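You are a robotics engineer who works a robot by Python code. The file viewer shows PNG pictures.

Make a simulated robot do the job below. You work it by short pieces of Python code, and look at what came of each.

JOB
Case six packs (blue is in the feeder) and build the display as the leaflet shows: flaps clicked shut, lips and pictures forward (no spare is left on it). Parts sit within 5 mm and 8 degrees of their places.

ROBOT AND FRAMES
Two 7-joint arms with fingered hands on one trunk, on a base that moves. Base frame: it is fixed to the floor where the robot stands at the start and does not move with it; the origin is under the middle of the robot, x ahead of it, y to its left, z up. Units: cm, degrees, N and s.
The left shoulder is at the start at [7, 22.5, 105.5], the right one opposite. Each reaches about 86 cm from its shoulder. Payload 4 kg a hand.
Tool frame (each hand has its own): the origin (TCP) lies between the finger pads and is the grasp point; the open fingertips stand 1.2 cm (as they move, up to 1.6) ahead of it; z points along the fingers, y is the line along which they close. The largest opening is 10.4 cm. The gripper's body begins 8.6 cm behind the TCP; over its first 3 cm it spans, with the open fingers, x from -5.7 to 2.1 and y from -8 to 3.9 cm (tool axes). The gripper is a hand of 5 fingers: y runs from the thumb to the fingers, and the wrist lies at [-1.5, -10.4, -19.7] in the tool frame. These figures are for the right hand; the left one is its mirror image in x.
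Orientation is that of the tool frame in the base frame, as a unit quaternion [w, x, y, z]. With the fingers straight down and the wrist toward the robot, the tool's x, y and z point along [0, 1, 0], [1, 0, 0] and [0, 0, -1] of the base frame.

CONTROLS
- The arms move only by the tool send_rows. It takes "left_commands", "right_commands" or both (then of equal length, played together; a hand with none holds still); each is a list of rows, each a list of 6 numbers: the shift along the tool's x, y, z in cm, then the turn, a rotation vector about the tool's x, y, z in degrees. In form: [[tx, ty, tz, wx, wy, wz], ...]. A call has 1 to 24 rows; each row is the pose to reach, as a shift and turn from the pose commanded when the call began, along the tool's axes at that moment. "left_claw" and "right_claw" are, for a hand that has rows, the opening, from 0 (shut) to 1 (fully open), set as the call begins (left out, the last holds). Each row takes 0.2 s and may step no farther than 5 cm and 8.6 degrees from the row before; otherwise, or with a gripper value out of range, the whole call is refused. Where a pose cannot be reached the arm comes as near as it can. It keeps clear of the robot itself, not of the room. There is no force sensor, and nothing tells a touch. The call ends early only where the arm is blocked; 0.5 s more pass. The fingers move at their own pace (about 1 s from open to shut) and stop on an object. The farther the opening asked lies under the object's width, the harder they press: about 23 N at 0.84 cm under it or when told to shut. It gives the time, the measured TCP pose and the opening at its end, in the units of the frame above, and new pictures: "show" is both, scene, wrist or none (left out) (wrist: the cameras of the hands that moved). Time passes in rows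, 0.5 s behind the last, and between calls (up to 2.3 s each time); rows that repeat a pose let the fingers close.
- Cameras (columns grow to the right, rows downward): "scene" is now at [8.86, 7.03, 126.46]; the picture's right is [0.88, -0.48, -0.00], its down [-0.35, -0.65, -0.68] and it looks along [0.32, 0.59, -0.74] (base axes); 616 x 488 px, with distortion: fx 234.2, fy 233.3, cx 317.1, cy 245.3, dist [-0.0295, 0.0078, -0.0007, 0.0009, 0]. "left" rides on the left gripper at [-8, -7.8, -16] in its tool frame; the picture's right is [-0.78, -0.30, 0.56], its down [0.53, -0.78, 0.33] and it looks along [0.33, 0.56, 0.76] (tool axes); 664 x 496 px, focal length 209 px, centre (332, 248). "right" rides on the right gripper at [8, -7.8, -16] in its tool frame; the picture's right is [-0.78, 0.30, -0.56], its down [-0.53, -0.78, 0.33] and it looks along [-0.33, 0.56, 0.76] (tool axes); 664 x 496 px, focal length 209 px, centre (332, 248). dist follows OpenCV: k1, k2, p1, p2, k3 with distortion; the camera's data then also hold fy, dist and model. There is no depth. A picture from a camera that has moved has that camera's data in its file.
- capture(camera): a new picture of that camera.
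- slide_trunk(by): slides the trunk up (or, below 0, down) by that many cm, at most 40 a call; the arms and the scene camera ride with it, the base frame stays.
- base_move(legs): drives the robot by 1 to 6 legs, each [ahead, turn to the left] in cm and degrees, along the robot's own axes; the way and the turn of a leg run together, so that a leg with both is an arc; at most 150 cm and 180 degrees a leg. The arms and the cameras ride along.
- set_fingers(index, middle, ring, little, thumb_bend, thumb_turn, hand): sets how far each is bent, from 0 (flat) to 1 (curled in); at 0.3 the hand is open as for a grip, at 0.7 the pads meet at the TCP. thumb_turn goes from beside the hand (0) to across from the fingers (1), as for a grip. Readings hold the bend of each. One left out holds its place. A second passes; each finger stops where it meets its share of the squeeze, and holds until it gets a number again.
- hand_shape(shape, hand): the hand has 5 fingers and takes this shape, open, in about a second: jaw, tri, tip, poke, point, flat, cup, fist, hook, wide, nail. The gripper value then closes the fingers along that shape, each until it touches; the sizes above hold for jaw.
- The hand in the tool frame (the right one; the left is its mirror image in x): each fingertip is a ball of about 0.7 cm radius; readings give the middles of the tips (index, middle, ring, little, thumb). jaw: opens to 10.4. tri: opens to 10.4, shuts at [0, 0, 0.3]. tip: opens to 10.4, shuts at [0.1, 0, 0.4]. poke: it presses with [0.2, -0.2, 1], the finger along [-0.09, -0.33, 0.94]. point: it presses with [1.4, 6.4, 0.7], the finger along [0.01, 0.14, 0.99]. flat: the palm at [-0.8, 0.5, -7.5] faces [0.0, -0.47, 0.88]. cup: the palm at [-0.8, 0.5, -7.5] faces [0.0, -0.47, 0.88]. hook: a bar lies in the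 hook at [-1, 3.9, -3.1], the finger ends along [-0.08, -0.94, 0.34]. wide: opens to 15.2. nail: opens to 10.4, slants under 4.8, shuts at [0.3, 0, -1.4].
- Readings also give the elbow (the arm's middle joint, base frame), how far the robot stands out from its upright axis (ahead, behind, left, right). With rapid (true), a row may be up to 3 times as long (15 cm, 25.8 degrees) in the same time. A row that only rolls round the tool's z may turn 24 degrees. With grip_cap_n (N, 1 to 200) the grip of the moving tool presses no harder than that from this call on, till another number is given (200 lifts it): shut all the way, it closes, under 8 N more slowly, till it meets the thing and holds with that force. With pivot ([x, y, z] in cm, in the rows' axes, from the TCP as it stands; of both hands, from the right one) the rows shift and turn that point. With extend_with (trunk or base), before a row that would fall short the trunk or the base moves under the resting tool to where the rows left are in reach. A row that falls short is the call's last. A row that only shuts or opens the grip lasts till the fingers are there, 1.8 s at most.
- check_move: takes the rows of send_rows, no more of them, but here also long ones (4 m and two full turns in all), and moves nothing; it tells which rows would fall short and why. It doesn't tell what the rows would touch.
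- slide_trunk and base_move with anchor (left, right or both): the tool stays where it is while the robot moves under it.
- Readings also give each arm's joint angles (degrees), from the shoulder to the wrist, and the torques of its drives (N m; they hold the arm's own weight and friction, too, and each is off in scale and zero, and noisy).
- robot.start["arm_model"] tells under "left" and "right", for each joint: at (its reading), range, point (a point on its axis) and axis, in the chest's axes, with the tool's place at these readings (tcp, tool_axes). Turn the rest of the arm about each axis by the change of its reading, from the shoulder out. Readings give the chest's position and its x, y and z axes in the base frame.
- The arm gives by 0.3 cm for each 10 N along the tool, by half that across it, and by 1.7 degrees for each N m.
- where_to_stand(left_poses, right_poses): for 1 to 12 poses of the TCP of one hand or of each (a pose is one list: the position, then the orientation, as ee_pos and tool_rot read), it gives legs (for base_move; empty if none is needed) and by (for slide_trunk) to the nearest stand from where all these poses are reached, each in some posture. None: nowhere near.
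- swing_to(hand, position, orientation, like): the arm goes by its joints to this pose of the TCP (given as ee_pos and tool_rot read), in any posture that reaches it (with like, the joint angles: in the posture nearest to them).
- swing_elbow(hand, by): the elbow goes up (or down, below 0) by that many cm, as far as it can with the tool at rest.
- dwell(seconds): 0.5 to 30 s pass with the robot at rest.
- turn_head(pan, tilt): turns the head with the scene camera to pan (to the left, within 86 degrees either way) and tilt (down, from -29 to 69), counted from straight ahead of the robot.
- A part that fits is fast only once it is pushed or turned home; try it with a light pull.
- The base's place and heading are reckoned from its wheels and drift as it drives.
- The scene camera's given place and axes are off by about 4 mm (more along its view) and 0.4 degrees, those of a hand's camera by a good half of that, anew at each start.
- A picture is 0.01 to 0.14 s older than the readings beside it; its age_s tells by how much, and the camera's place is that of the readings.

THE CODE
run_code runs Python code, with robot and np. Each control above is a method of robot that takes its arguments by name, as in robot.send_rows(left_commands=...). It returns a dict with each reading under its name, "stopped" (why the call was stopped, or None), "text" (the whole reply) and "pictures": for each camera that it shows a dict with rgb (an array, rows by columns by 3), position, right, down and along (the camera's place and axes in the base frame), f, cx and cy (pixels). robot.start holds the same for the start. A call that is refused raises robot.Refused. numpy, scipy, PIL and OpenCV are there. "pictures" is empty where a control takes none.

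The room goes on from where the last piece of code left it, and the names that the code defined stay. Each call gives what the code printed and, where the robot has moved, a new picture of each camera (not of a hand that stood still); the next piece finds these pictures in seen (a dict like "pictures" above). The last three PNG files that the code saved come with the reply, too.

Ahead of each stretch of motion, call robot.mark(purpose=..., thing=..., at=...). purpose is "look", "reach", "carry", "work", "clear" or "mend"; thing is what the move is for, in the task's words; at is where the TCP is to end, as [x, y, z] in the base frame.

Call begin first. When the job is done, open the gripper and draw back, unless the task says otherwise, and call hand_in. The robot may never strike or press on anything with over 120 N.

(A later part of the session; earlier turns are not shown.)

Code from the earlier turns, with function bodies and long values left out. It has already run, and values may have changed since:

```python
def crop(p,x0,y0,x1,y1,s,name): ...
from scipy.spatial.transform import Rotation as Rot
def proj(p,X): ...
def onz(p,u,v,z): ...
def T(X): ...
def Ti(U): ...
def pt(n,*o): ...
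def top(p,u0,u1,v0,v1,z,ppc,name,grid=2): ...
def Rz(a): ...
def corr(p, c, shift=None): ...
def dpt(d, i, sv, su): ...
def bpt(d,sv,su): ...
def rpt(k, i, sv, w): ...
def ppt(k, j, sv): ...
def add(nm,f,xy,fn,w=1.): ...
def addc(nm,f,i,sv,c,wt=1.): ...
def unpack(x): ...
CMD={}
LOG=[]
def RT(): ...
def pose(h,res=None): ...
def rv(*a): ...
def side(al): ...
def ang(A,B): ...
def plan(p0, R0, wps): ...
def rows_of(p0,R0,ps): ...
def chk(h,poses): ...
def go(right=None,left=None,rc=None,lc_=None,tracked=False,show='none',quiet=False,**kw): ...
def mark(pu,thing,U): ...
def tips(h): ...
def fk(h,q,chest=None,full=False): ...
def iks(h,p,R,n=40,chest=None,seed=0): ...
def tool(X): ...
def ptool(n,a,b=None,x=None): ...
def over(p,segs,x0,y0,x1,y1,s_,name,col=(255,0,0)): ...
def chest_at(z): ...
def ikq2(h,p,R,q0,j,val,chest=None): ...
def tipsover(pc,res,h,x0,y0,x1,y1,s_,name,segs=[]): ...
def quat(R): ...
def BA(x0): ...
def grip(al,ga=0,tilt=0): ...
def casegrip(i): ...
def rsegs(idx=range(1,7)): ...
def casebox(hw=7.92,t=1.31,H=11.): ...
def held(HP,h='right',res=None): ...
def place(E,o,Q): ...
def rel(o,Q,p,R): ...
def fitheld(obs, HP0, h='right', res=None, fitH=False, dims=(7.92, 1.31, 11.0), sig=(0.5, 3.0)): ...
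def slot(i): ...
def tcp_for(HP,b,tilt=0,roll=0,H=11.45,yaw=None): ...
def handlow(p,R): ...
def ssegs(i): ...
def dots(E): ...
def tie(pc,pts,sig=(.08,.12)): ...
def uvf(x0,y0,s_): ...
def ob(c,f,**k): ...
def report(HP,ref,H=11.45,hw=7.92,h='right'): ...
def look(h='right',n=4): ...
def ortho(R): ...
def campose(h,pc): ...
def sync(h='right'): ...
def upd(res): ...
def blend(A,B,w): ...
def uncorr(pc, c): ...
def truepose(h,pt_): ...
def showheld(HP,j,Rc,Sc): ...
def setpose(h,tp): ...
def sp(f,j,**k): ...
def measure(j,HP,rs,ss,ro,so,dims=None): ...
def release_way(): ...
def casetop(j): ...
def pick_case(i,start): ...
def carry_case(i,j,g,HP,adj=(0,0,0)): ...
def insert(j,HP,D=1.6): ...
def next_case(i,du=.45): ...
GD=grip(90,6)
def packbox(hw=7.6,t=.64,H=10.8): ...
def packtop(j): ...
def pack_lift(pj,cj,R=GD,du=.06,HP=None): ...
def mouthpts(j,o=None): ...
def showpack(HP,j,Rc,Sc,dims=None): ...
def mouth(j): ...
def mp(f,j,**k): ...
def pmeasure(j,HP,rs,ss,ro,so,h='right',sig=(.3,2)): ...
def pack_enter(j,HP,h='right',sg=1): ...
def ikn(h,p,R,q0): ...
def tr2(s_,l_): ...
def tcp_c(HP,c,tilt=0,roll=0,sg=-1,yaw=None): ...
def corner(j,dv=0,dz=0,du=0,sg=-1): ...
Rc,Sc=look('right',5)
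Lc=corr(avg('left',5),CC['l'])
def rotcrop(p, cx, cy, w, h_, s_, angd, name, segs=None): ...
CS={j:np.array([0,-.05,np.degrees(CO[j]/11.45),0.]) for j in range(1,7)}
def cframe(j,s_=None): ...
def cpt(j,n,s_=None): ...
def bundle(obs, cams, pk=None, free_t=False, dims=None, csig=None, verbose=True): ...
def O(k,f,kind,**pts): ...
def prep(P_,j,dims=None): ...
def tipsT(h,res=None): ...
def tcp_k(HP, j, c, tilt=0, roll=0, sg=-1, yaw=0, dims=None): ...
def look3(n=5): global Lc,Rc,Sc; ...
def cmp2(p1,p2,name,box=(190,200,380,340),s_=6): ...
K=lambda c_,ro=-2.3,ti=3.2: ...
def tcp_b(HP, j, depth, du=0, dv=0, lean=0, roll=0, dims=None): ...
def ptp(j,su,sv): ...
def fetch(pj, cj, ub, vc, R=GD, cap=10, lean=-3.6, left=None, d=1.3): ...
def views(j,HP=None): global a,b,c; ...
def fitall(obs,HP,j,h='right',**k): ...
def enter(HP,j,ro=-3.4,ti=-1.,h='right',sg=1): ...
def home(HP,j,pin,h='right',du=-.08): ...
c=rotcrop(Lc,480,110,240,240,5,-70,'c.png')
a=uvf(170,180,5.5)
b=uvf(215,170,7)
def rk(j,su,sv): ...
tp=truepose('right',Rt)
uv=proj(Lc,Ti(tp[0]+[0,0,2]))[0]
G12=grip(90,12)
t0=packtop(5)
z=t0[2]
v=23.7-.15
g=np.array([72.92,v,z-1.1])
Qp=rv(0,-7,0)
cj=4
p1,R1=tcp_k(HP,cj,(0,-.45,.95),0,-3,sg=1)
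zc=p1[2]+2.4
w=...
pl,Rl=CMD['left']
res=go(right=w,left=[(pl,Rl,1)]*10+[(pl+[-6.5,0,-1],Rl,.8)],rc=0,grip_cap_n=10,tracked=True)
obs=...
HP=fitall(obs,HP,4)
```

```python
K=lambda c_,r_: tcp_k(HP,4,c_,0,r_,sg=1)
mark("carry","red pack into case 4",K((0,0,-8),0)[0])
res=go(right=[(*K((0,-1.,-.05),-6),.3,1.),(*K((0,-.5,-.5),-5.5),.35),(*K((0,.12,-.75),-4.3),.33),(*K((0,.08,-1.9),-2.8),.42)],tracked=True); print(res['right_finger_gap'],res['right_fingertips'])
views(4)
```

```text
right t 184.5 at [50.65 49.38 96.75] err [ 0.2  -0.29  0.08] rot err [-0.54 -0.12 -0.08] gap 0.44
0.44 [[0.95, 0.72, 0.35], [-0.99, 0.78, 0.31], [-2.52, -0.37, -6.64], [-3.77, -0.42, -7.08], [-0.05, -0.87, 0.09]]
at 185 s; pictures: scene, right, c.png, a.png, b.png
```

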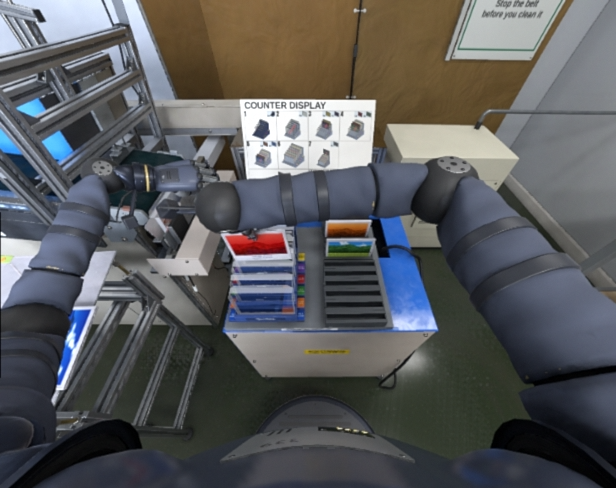

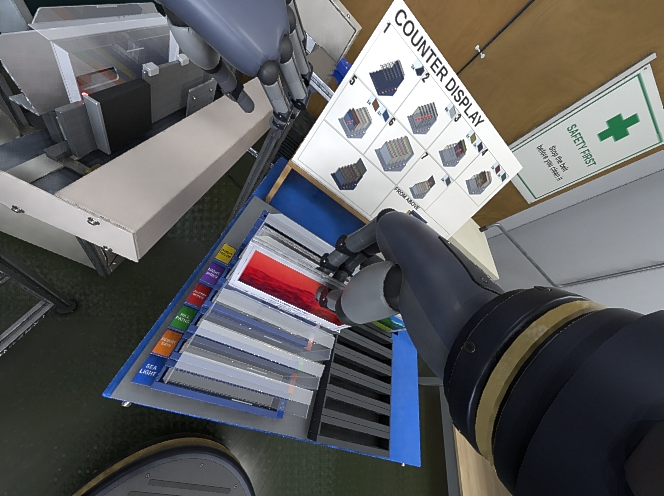

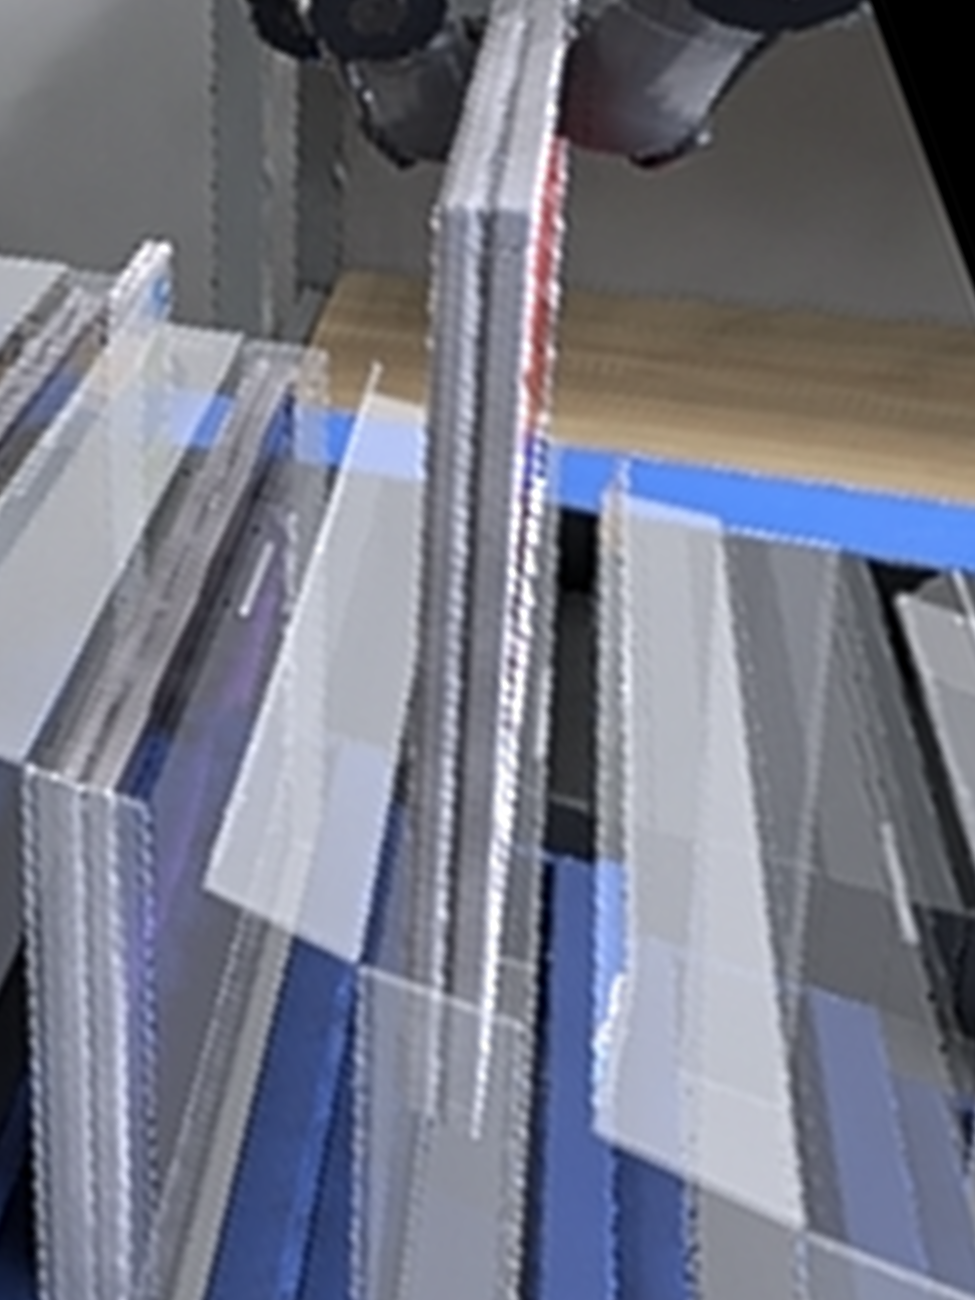

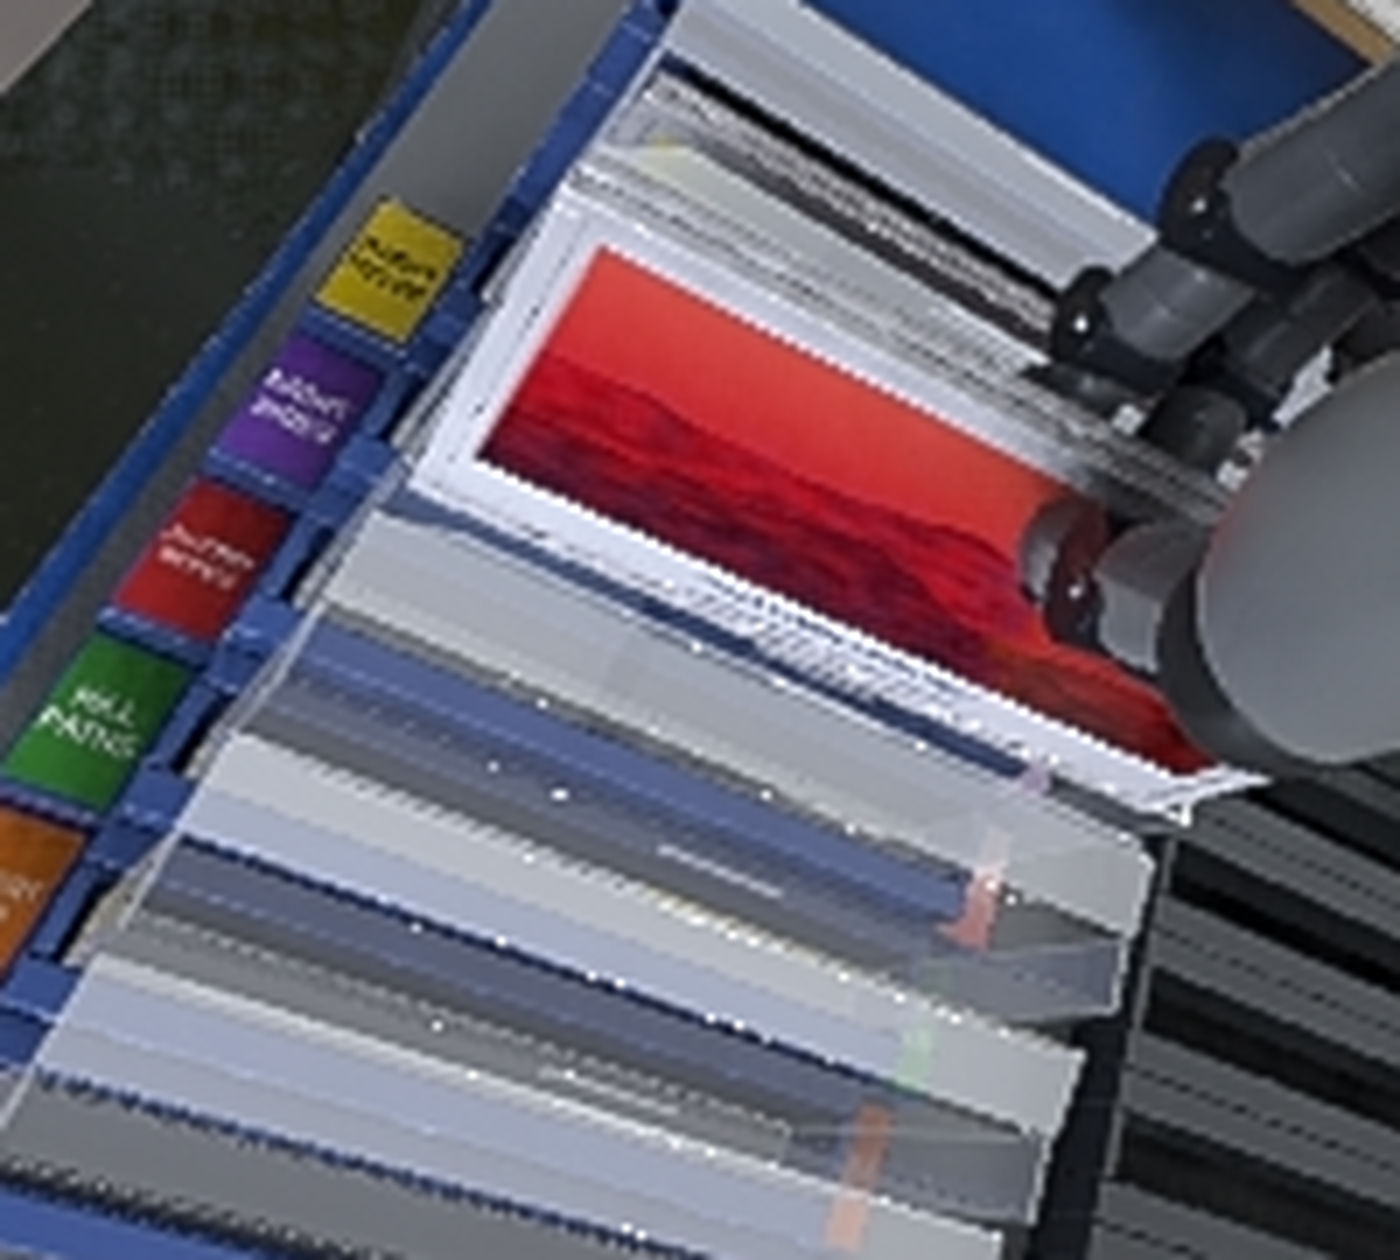

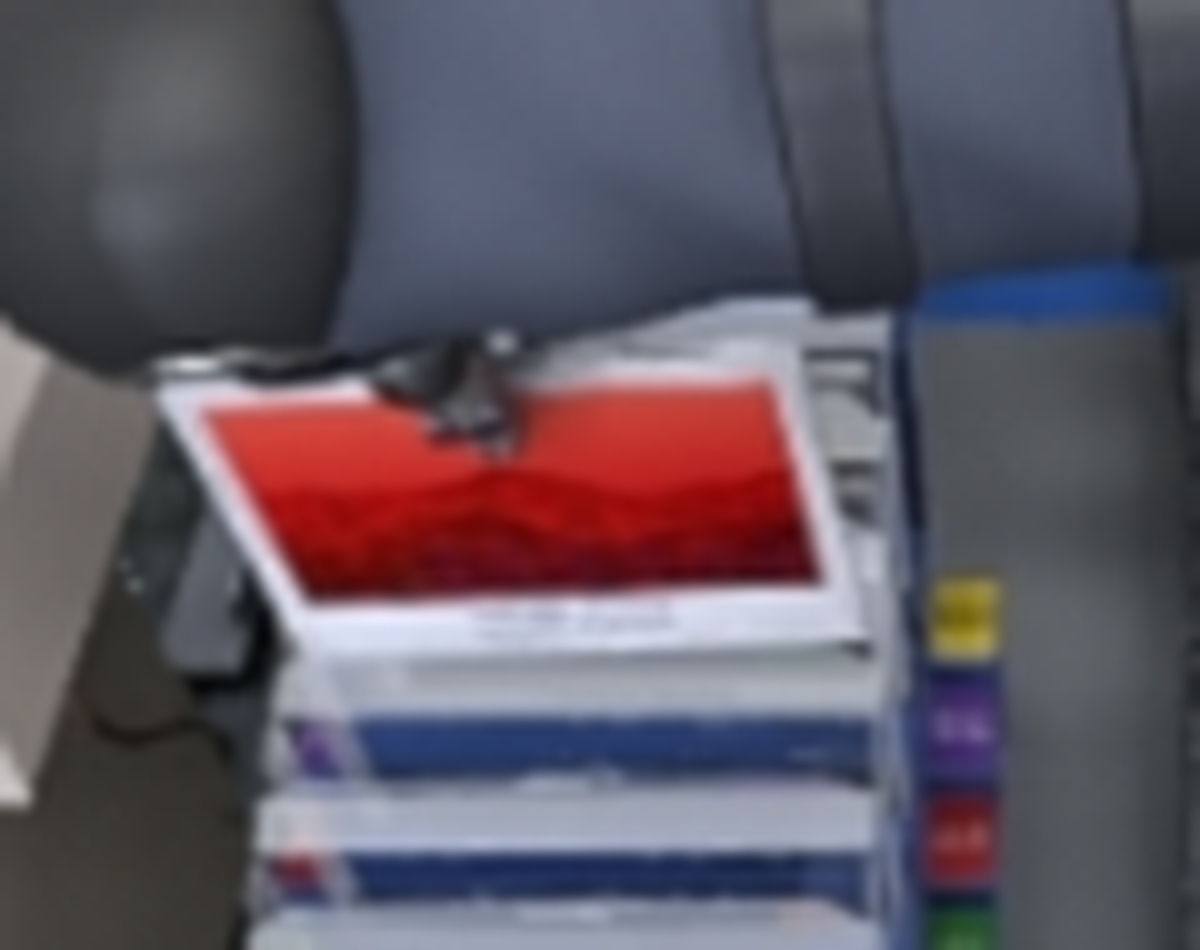

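```python
p,R=home(HP,4,.9)
G4=grip(90,4.5); g=packtop(1)+[0,-.2,2.6]
mark("reach","green pack",g-[0,0,4.8])
res=go(right=[(p+[0,-.3,2.6],R,1.3),((53,40,93.5),G4,3.5),(g+[-1,2,3.5],G4,4),(g,G4,1.5)],tracked=True)
look3()
c=rotcrop(Lc,480,110,240,240,5,-70,'c.png')
crop(Rc,170,180,420,400,5.5,'a.png'); a=uvf(170,180,5.5)
```

```text
right t 186.5 at [50.92 48.73 89.92] err [ 0.31 -0.28  0.06] rot err [-0.14 -0.18 -0.25] gap 0.44
[14.64, -0.25, 7.44, 1.12, -0.95, 0.14, 0.12] [15.06, 0.66, 7.64, -0.2, -0.85, 0.08, 0.08]
right t 191.2 at [61.21 23.18 85.39] err [ 0.13 -0.38  0.14] rot err [-0.18 -0.11 -0.06] gap 1.41
at 191 s; pictures: scene, right, c.png, a.png
```

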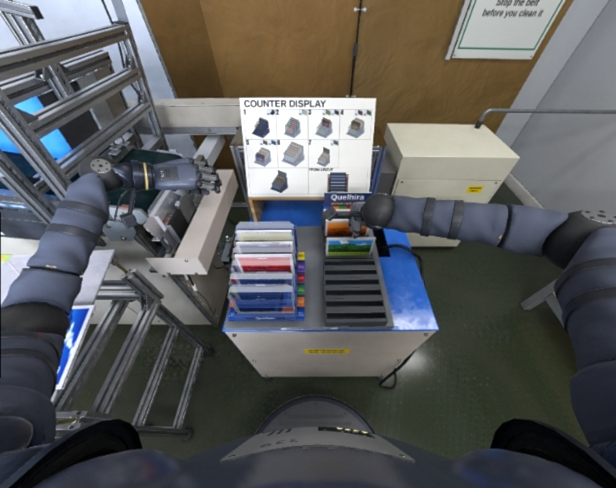

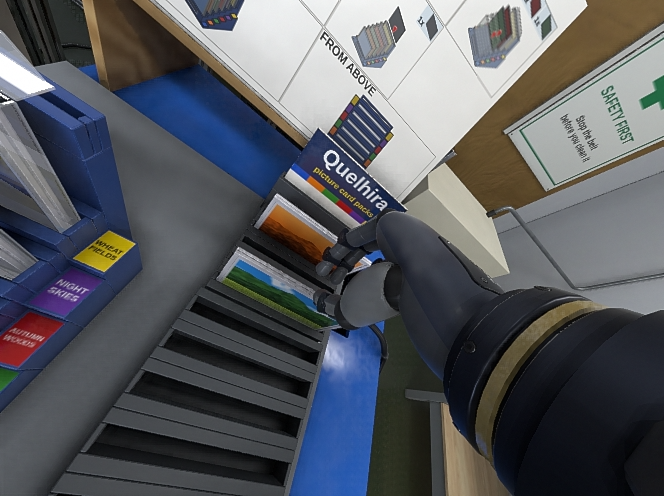

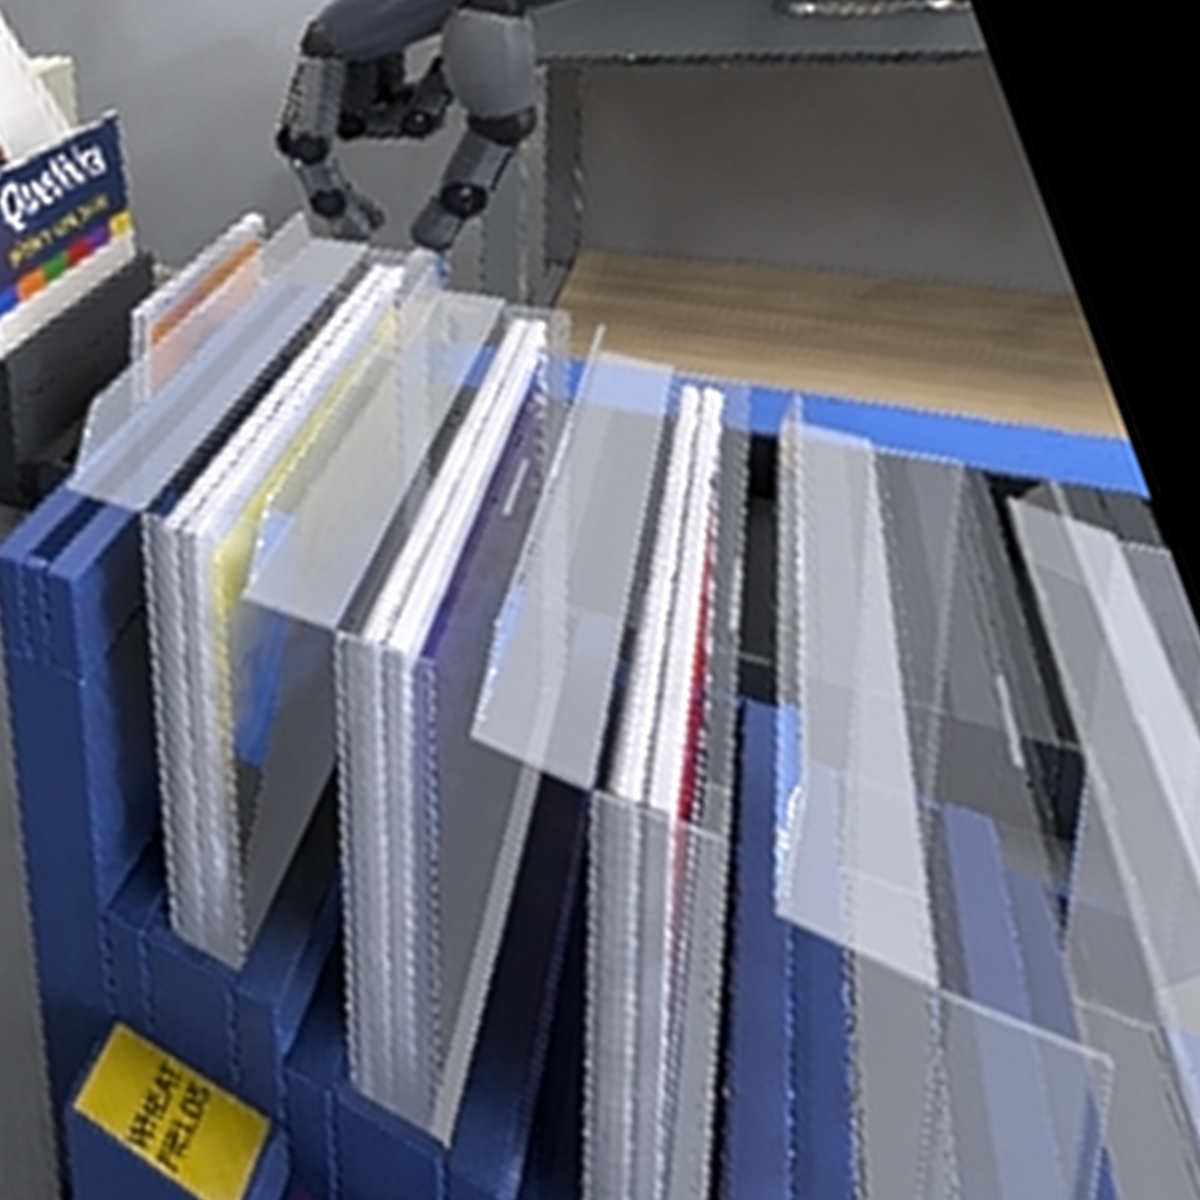

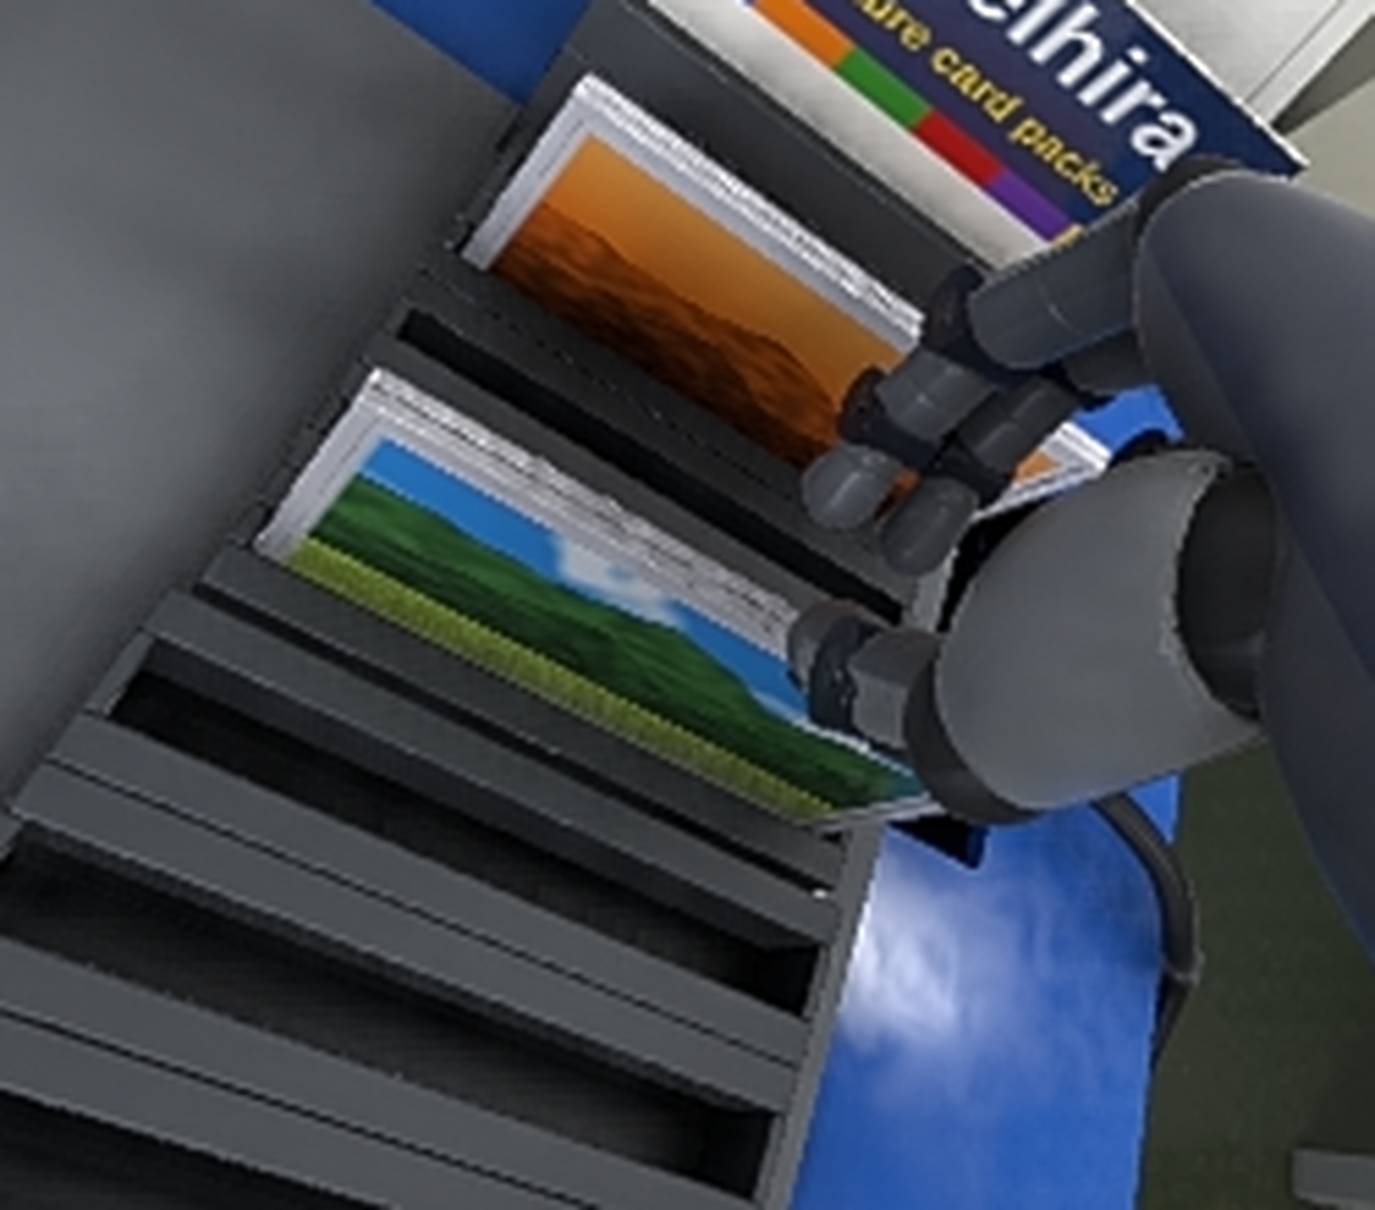

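```python
pts=[(Ti(ptp(1,-1,1)),a(357,397)),(Ti(ptp(1,1,1)),a(375,367)),(Ti(rk(2,-1,1)),a(393,335)),(Ti(rk(2,1,1)),a(410,310))]
Rt=tie(Rc,pts,(.2,.2)); tp=truepose('right',Rt); print(tp[0]-CMD['right'][0],np.degrees(Rot.from_matrix(tp[1]@CMD['right'][1].T).as_rotvec()))
for xy in [(357,397),(375,367),(572,100),(587,73),(1108,452)]: print(T(onz(Rt,*a(*xy),82.63)))
setpose('right',tp)
def fetch2(o,cj,R=G4,d=1.9,lean=0,left=None,hov=1.05):
    Q=rv(0,lean,0); g=np.array(o)+Q@[0.03,-.2,-d]
    res=go(right=[(np.array(o)+[0.03,-.2,.6],R,1.1),(g,R,.85)],tracked=True,quiet=True)
    HP=rel(o,Q,g,R); p1,R1=tcp_k(HP,cj,(0,-.45,hov),0,-3,sg=1)
    mark("carry","pack to case %d"%cj,p1-[0,0,9])
    zc=p1[2]+2.2
    w=[(g,R,1)]*4+[(g+[0,0,3.4],R,1.15),(g+[-.2,0,8],R,2.4),([g[0]-3.5,g[1]+2,zc-3.5],R,3.2),([p1[0]+1.,g[1]+8,zc],R1,3.6),(p1+[0,-1,zc-p1[2]],R1,3.8),(p1,R1,1.)]
    res=go(right=w,left=left,rc=0,grip_cap_n=10,tracked=True); print(res['right_joint angles'],res['right_finger_gap'],res['right_fingertips']); return HP
HP=fetch2((61.1,23.74,82.65),3); views(3)
```

```text
tie [ 0.67 -0.49 -0.4  -2.74 -2.28 -1.28] res [ 4.25 -6.38  4.65 -6.14 -6.41  9.13 -5.5   8.03]
[-0.55 -0.37  0.39] [0.06 3.69 0.02]
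[60.05 31.37 82.63]
[60.65 31.41 82.63]
[67.67 31.28 82.63]
[68.47 31.34 82.63]
[68.38 16.44 82.63]
right t 198.5 at [47.26 49.18 95.95] err [-0.05  0.22 -1.2 ] rot err [-0.23 -3.77  0.08] gap 0.49
[89.9, -6.6, -93.7, 98.7, 45.2, -100.3, 100.8] 0.49 [[0.81, 0.39, 0.22], [-0.92, 0.39, 0.28], [-2.66, -0.45, -6.56], [-3.69, -0.62, -7.02], [-0.01, -1.27, 0.3]]
at 199 s; pictures: scene, right, c.png, a.png, b.png
```

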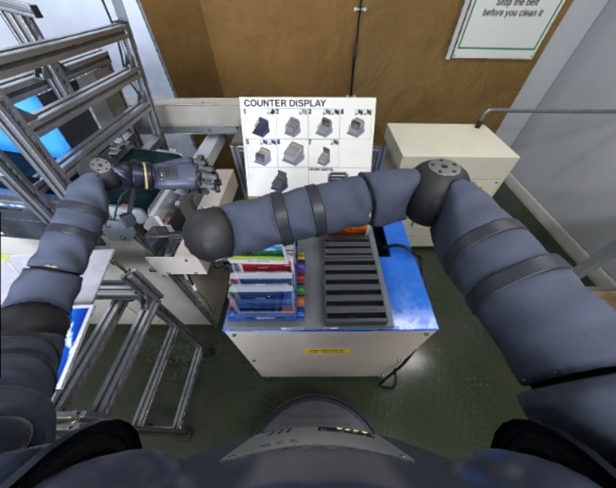

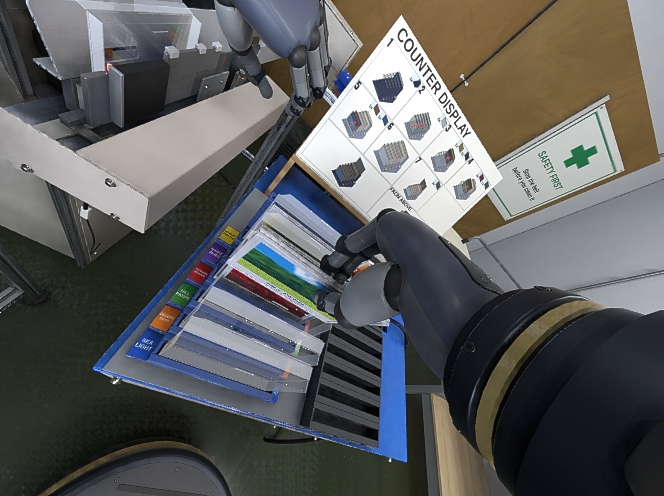

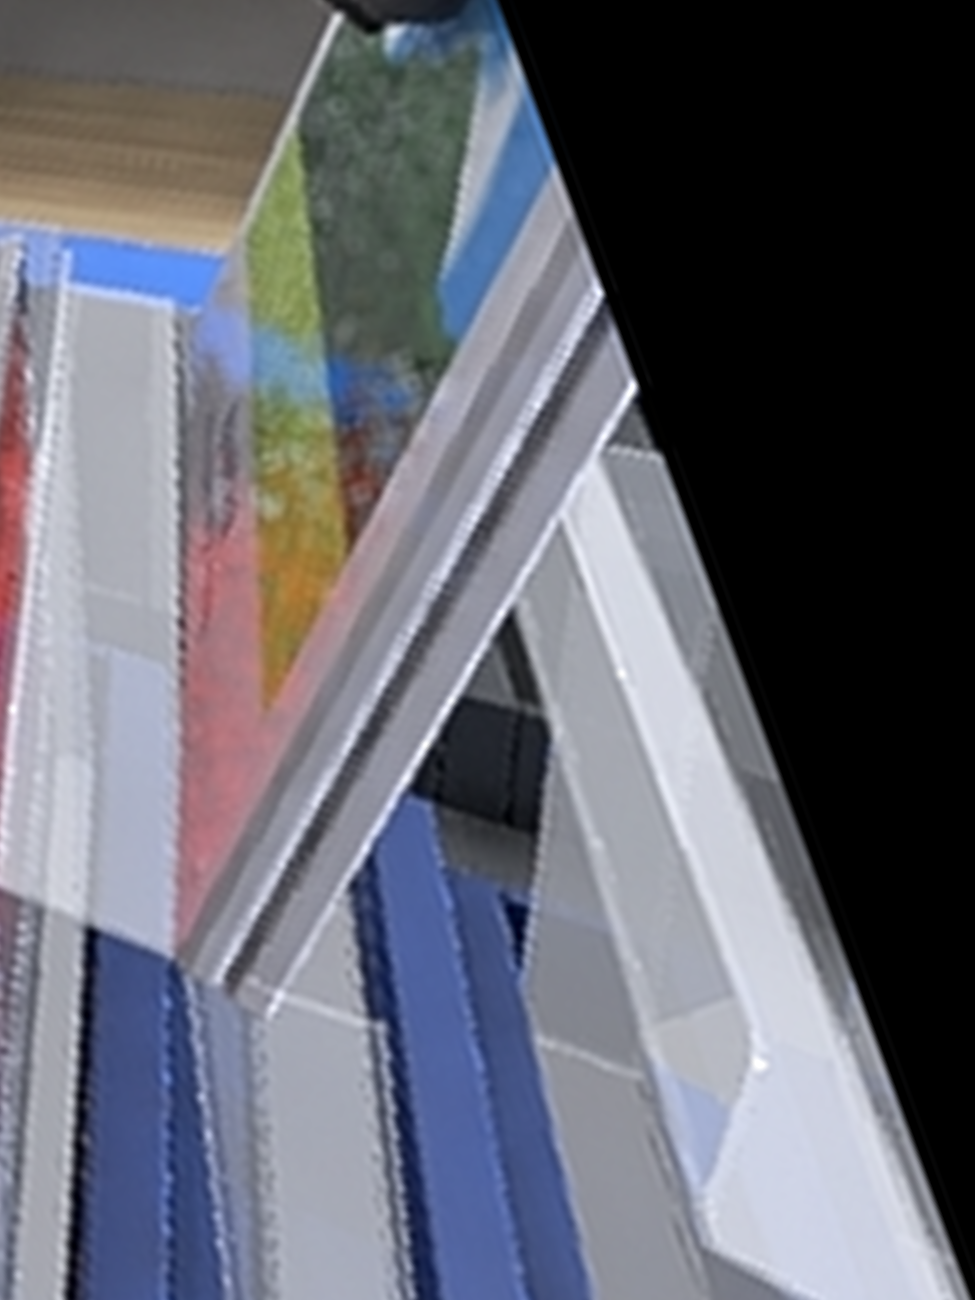

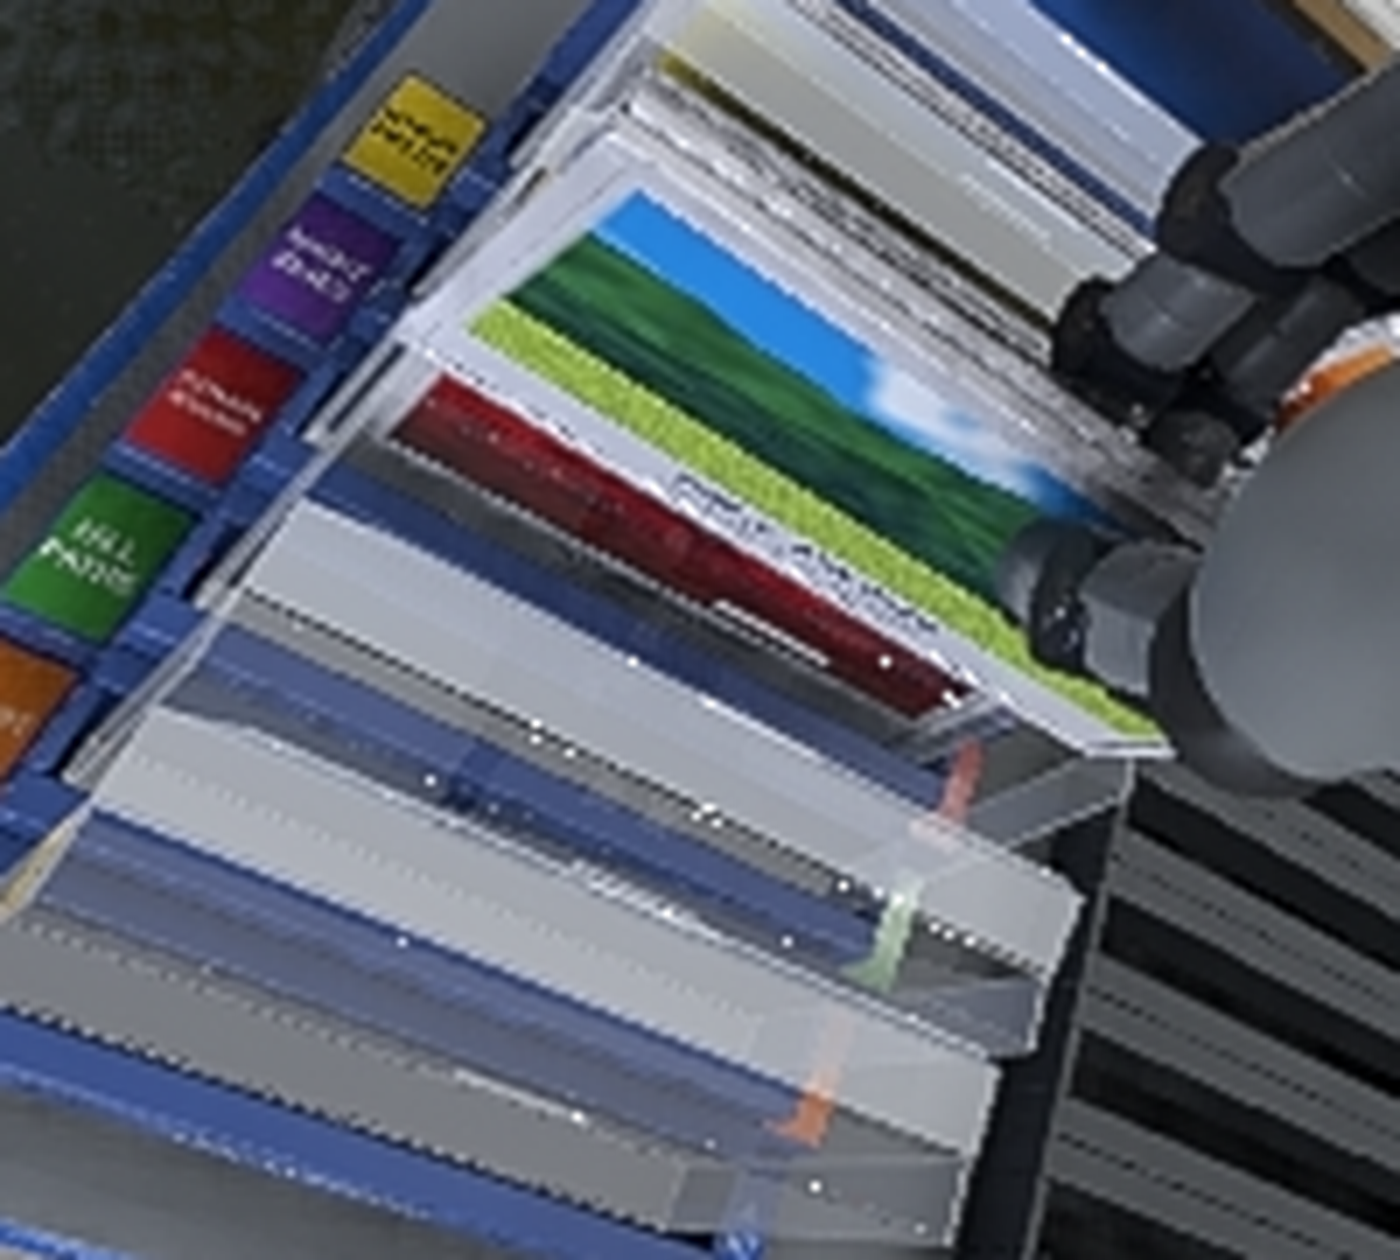

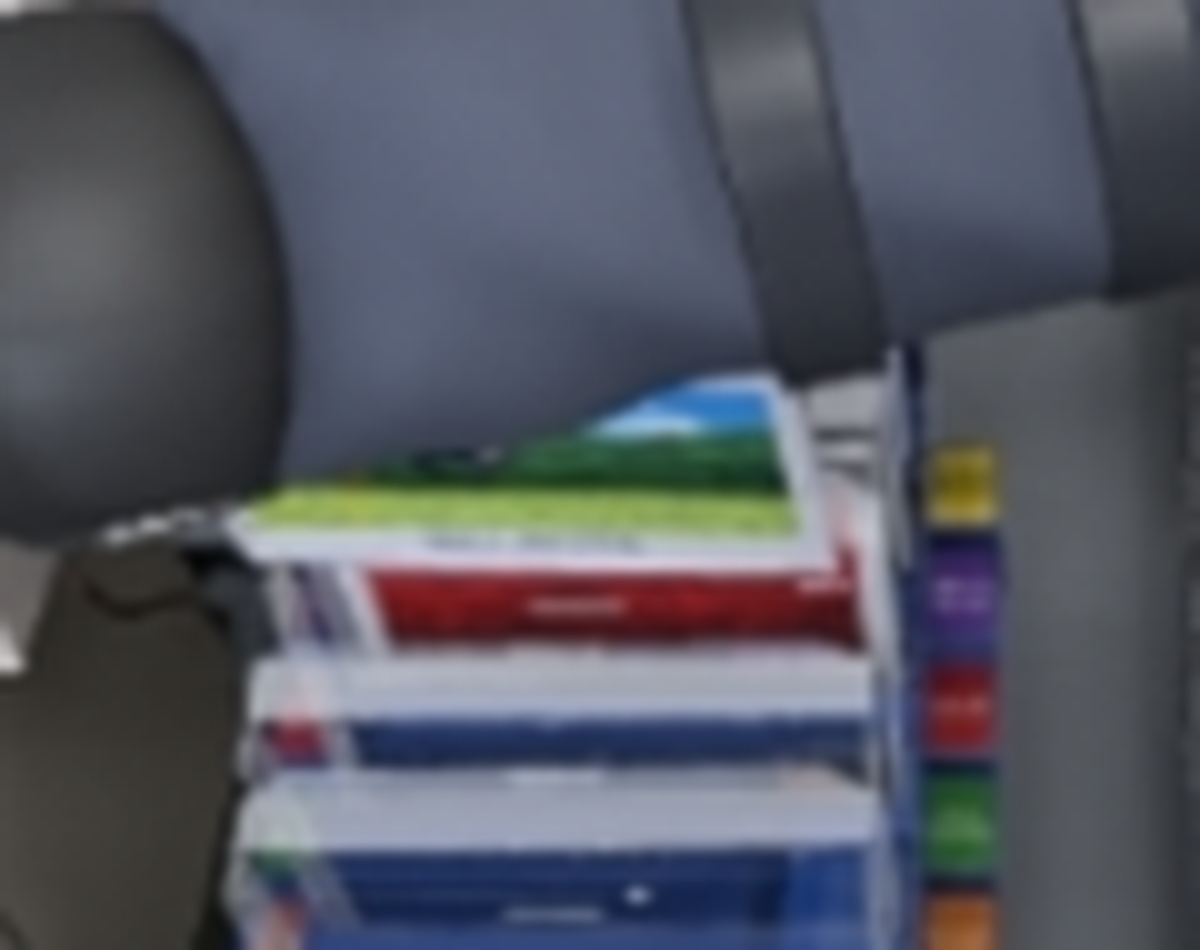

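```python
pr,Rr=pose('right'); CMD['right']=(pr+[-.15,.3,0],Rr)
obs=O('l',c,3,LH=(178,958),LF=(385,1025),RP=(68,285),RH=(175,303))+O('l',c,2,LP=(708,1245),RP=(600,450),RH=(665,455))+O('l',c,'P',BLF=(270,1015),BLR=(185,965))
obs+=O('r',a,3,RF=(1130,792))+O('r',a,2,LP=(305,497),LH=(245,590),RP=(1082,905),RH=(1048,977),RF=(1030,1050))+O('r',a,1,LP=(155,705),LH=(88,807),RP=(1000,1072),RH=(967,1160),RF=(948,1243))+O('r',a,'P',TLF=(610,135),BLF=(400,335),BRF=(1090,755))
obs+=O('s',b,'P',BLF=(255,560),BRF=(835,568))+O('s',b,2,LH=(250,718),RH=(873,715))+O('s',b,1,LH=(235,850),RH=(870,848))
CS[3][2]=5
HPg=fitall(obs,(HP[0],HP[1]@rv(0,-12,0)),3); print(HPg,HP)
print(LOG[-1]['right_joint torques'])
d=rotcrop(Lc,500,90,330,300,3.6,-70,'c.png'); crop(Rc,150,150,420,420,4.5,'a.png')
```

```text
rms 3.6 bad [('l', 3, 'LF', [-0.7, 1.8]), ('l', 3, 'RH', [1.4, -1.9]), ('l', 2, 'LP', [3.2, -0.1]), ('l', 2, 'RP', [-18.5, 17.7]), ('l', 2, 'RH', [-2.1, 0.2]), ('r', 3, 'RF', [0.6, -5.1]), ('r', 2, 'LH', [0.4, -2.1]), ('r', 2, 'RP', [-2.8, -0.4]), ('r', 2, 'RH', [0.2, 2.2]), ('r', 2, 'RF', [-0.1, 3.0])]
{'r': [-0.16, -0.08, -0.41, -0.17, -0.01, 0.01], 'l': [0.25, 0.06, -0.29, -1.01, 0.06, -0.13], 's': [-0.01, 0.04, -0.01, -0.13, -0.03, 0.05]}
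{1: [0.0, -0.07, -0.01, 0.06], 2: [0.01, -0.07, -1.4, -0.86], 3: [0.02, -0.15, 7.66, 0.79]} dims [ 7.63  0.63 11.1 ]
in case frame: rot [  0.75 -20.18  -2.09] BL [0.32 0.65 0.17] BR [-0.19  0.66 -0.12]
true-cmd [-0.04  0.1   0.07] [-0.09  0.08 -0.07]
pinch in pack [ 0.19 -0.07 -1.68]
(array([-0.03, -0.3 , -1.32]), array([[-0.03,  1.  , -0.07],
       [ 1.  ,  0.03, -0.06],
       [-0.06, -0.07, -1.  ]])) (array([ 0.2 ,  0.12, -1.9 ]), array([[ 0.  ,  1.  ,  0.  ],
       [ 1.  , -0.  ,  0.08],
       [ 0.08,  0.  , -1.  ]]))
[13.51, 1.0, 7.13, 0.09, -0.88, -0.01, 0.09]
at 199 s; pictures: c.png, a.png
```

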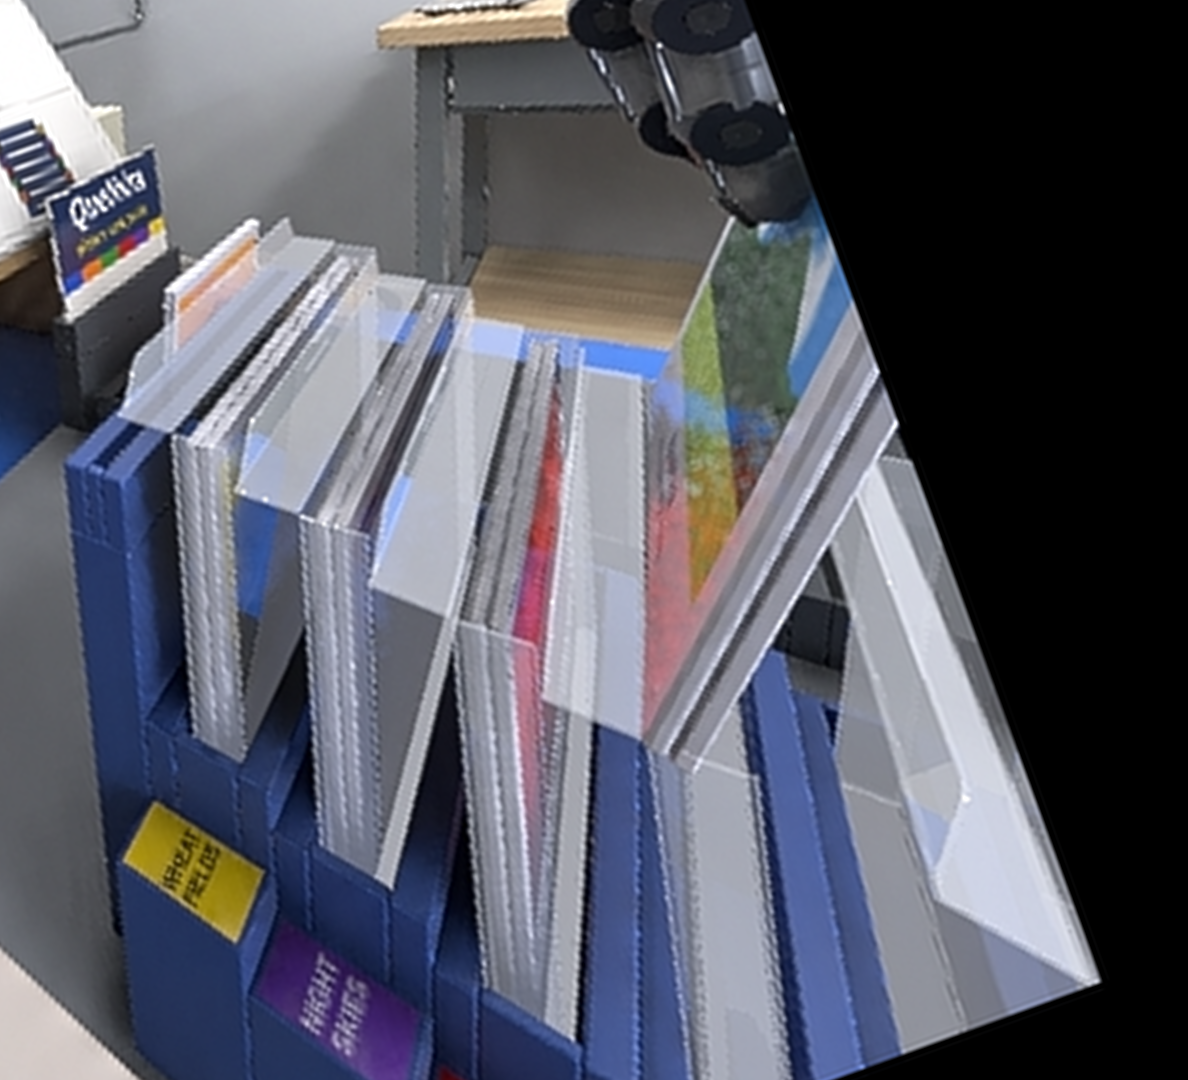

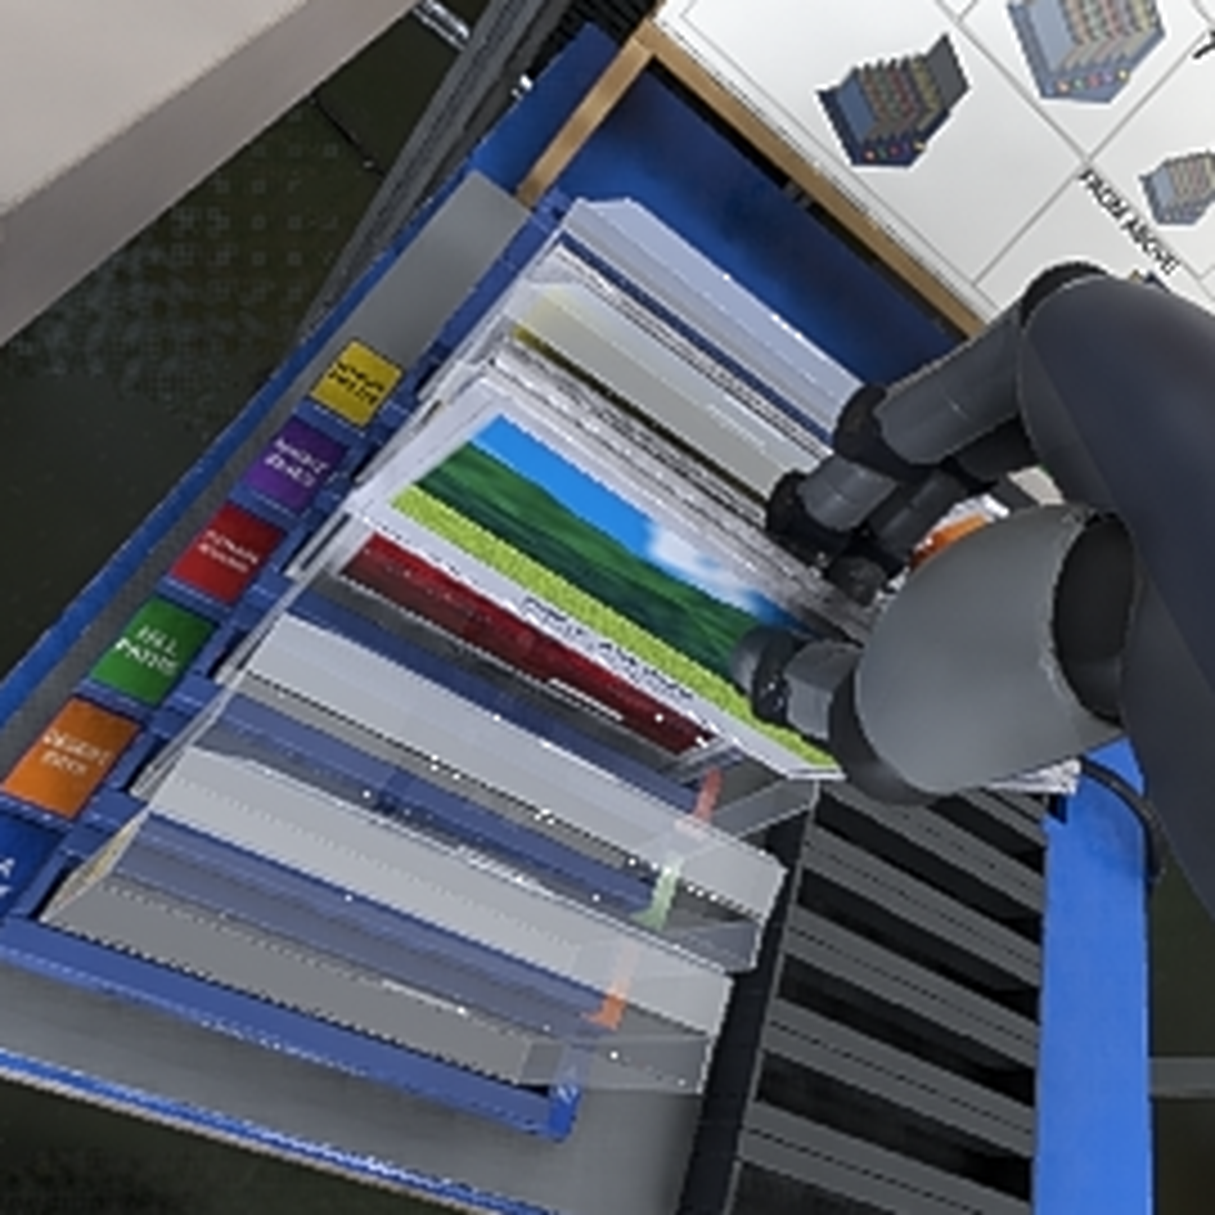

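```python
HP=HPg; p,R=CMD['right']
p1,R1=tcp_k(HP,3,(-.5,-.35,1.4),7.6,-2.5,sg=1); print(p,p1)
mark("mend","green pack into case 3",p1)
res=go(right=[(p+[0,0,1.],R,.55),(p1,R1,.6,2.6)],tracked=True); print(res['right_finger_gap'],res['right_fingertips'])
views(3); d=rotcrop(Lc,500,90,330,300,3.6,-70,'d.png')
crop(Rc,170,215,370,395,7,'a.png'); uv=proj(Lc,Ti(cframe(3)[0]+[0,5,3]))[0]; c=rotcrop(Lc,uv[0],uv[1],190,200,6,-70,'c.png'); y0=int(proj(Sc,Ti(cframe(3)[0]))[0,1])-60; crop(Sc,205,y0,325,y0+95,10,'b.png')
```

```text
[47.07 49.58 96.02] [48.84 49.1  97.96]
right t 200.8 at [49.19 48.68 97.79] err [ 0.35 -0.42 -0.17] rot err [ 0.21 -0.09 -0.03] gap 0.51
0.51 [[0.81, 0.39, 0.22], [-0.92, 0.39, 0.28], [-2.66, -0.45, -6.56], [-3.69, -0.62, -7.02], [-0.09, -1.24, 0.28]]
at 201 s; pictures: scene, right, a.png, c.png, b.png
```

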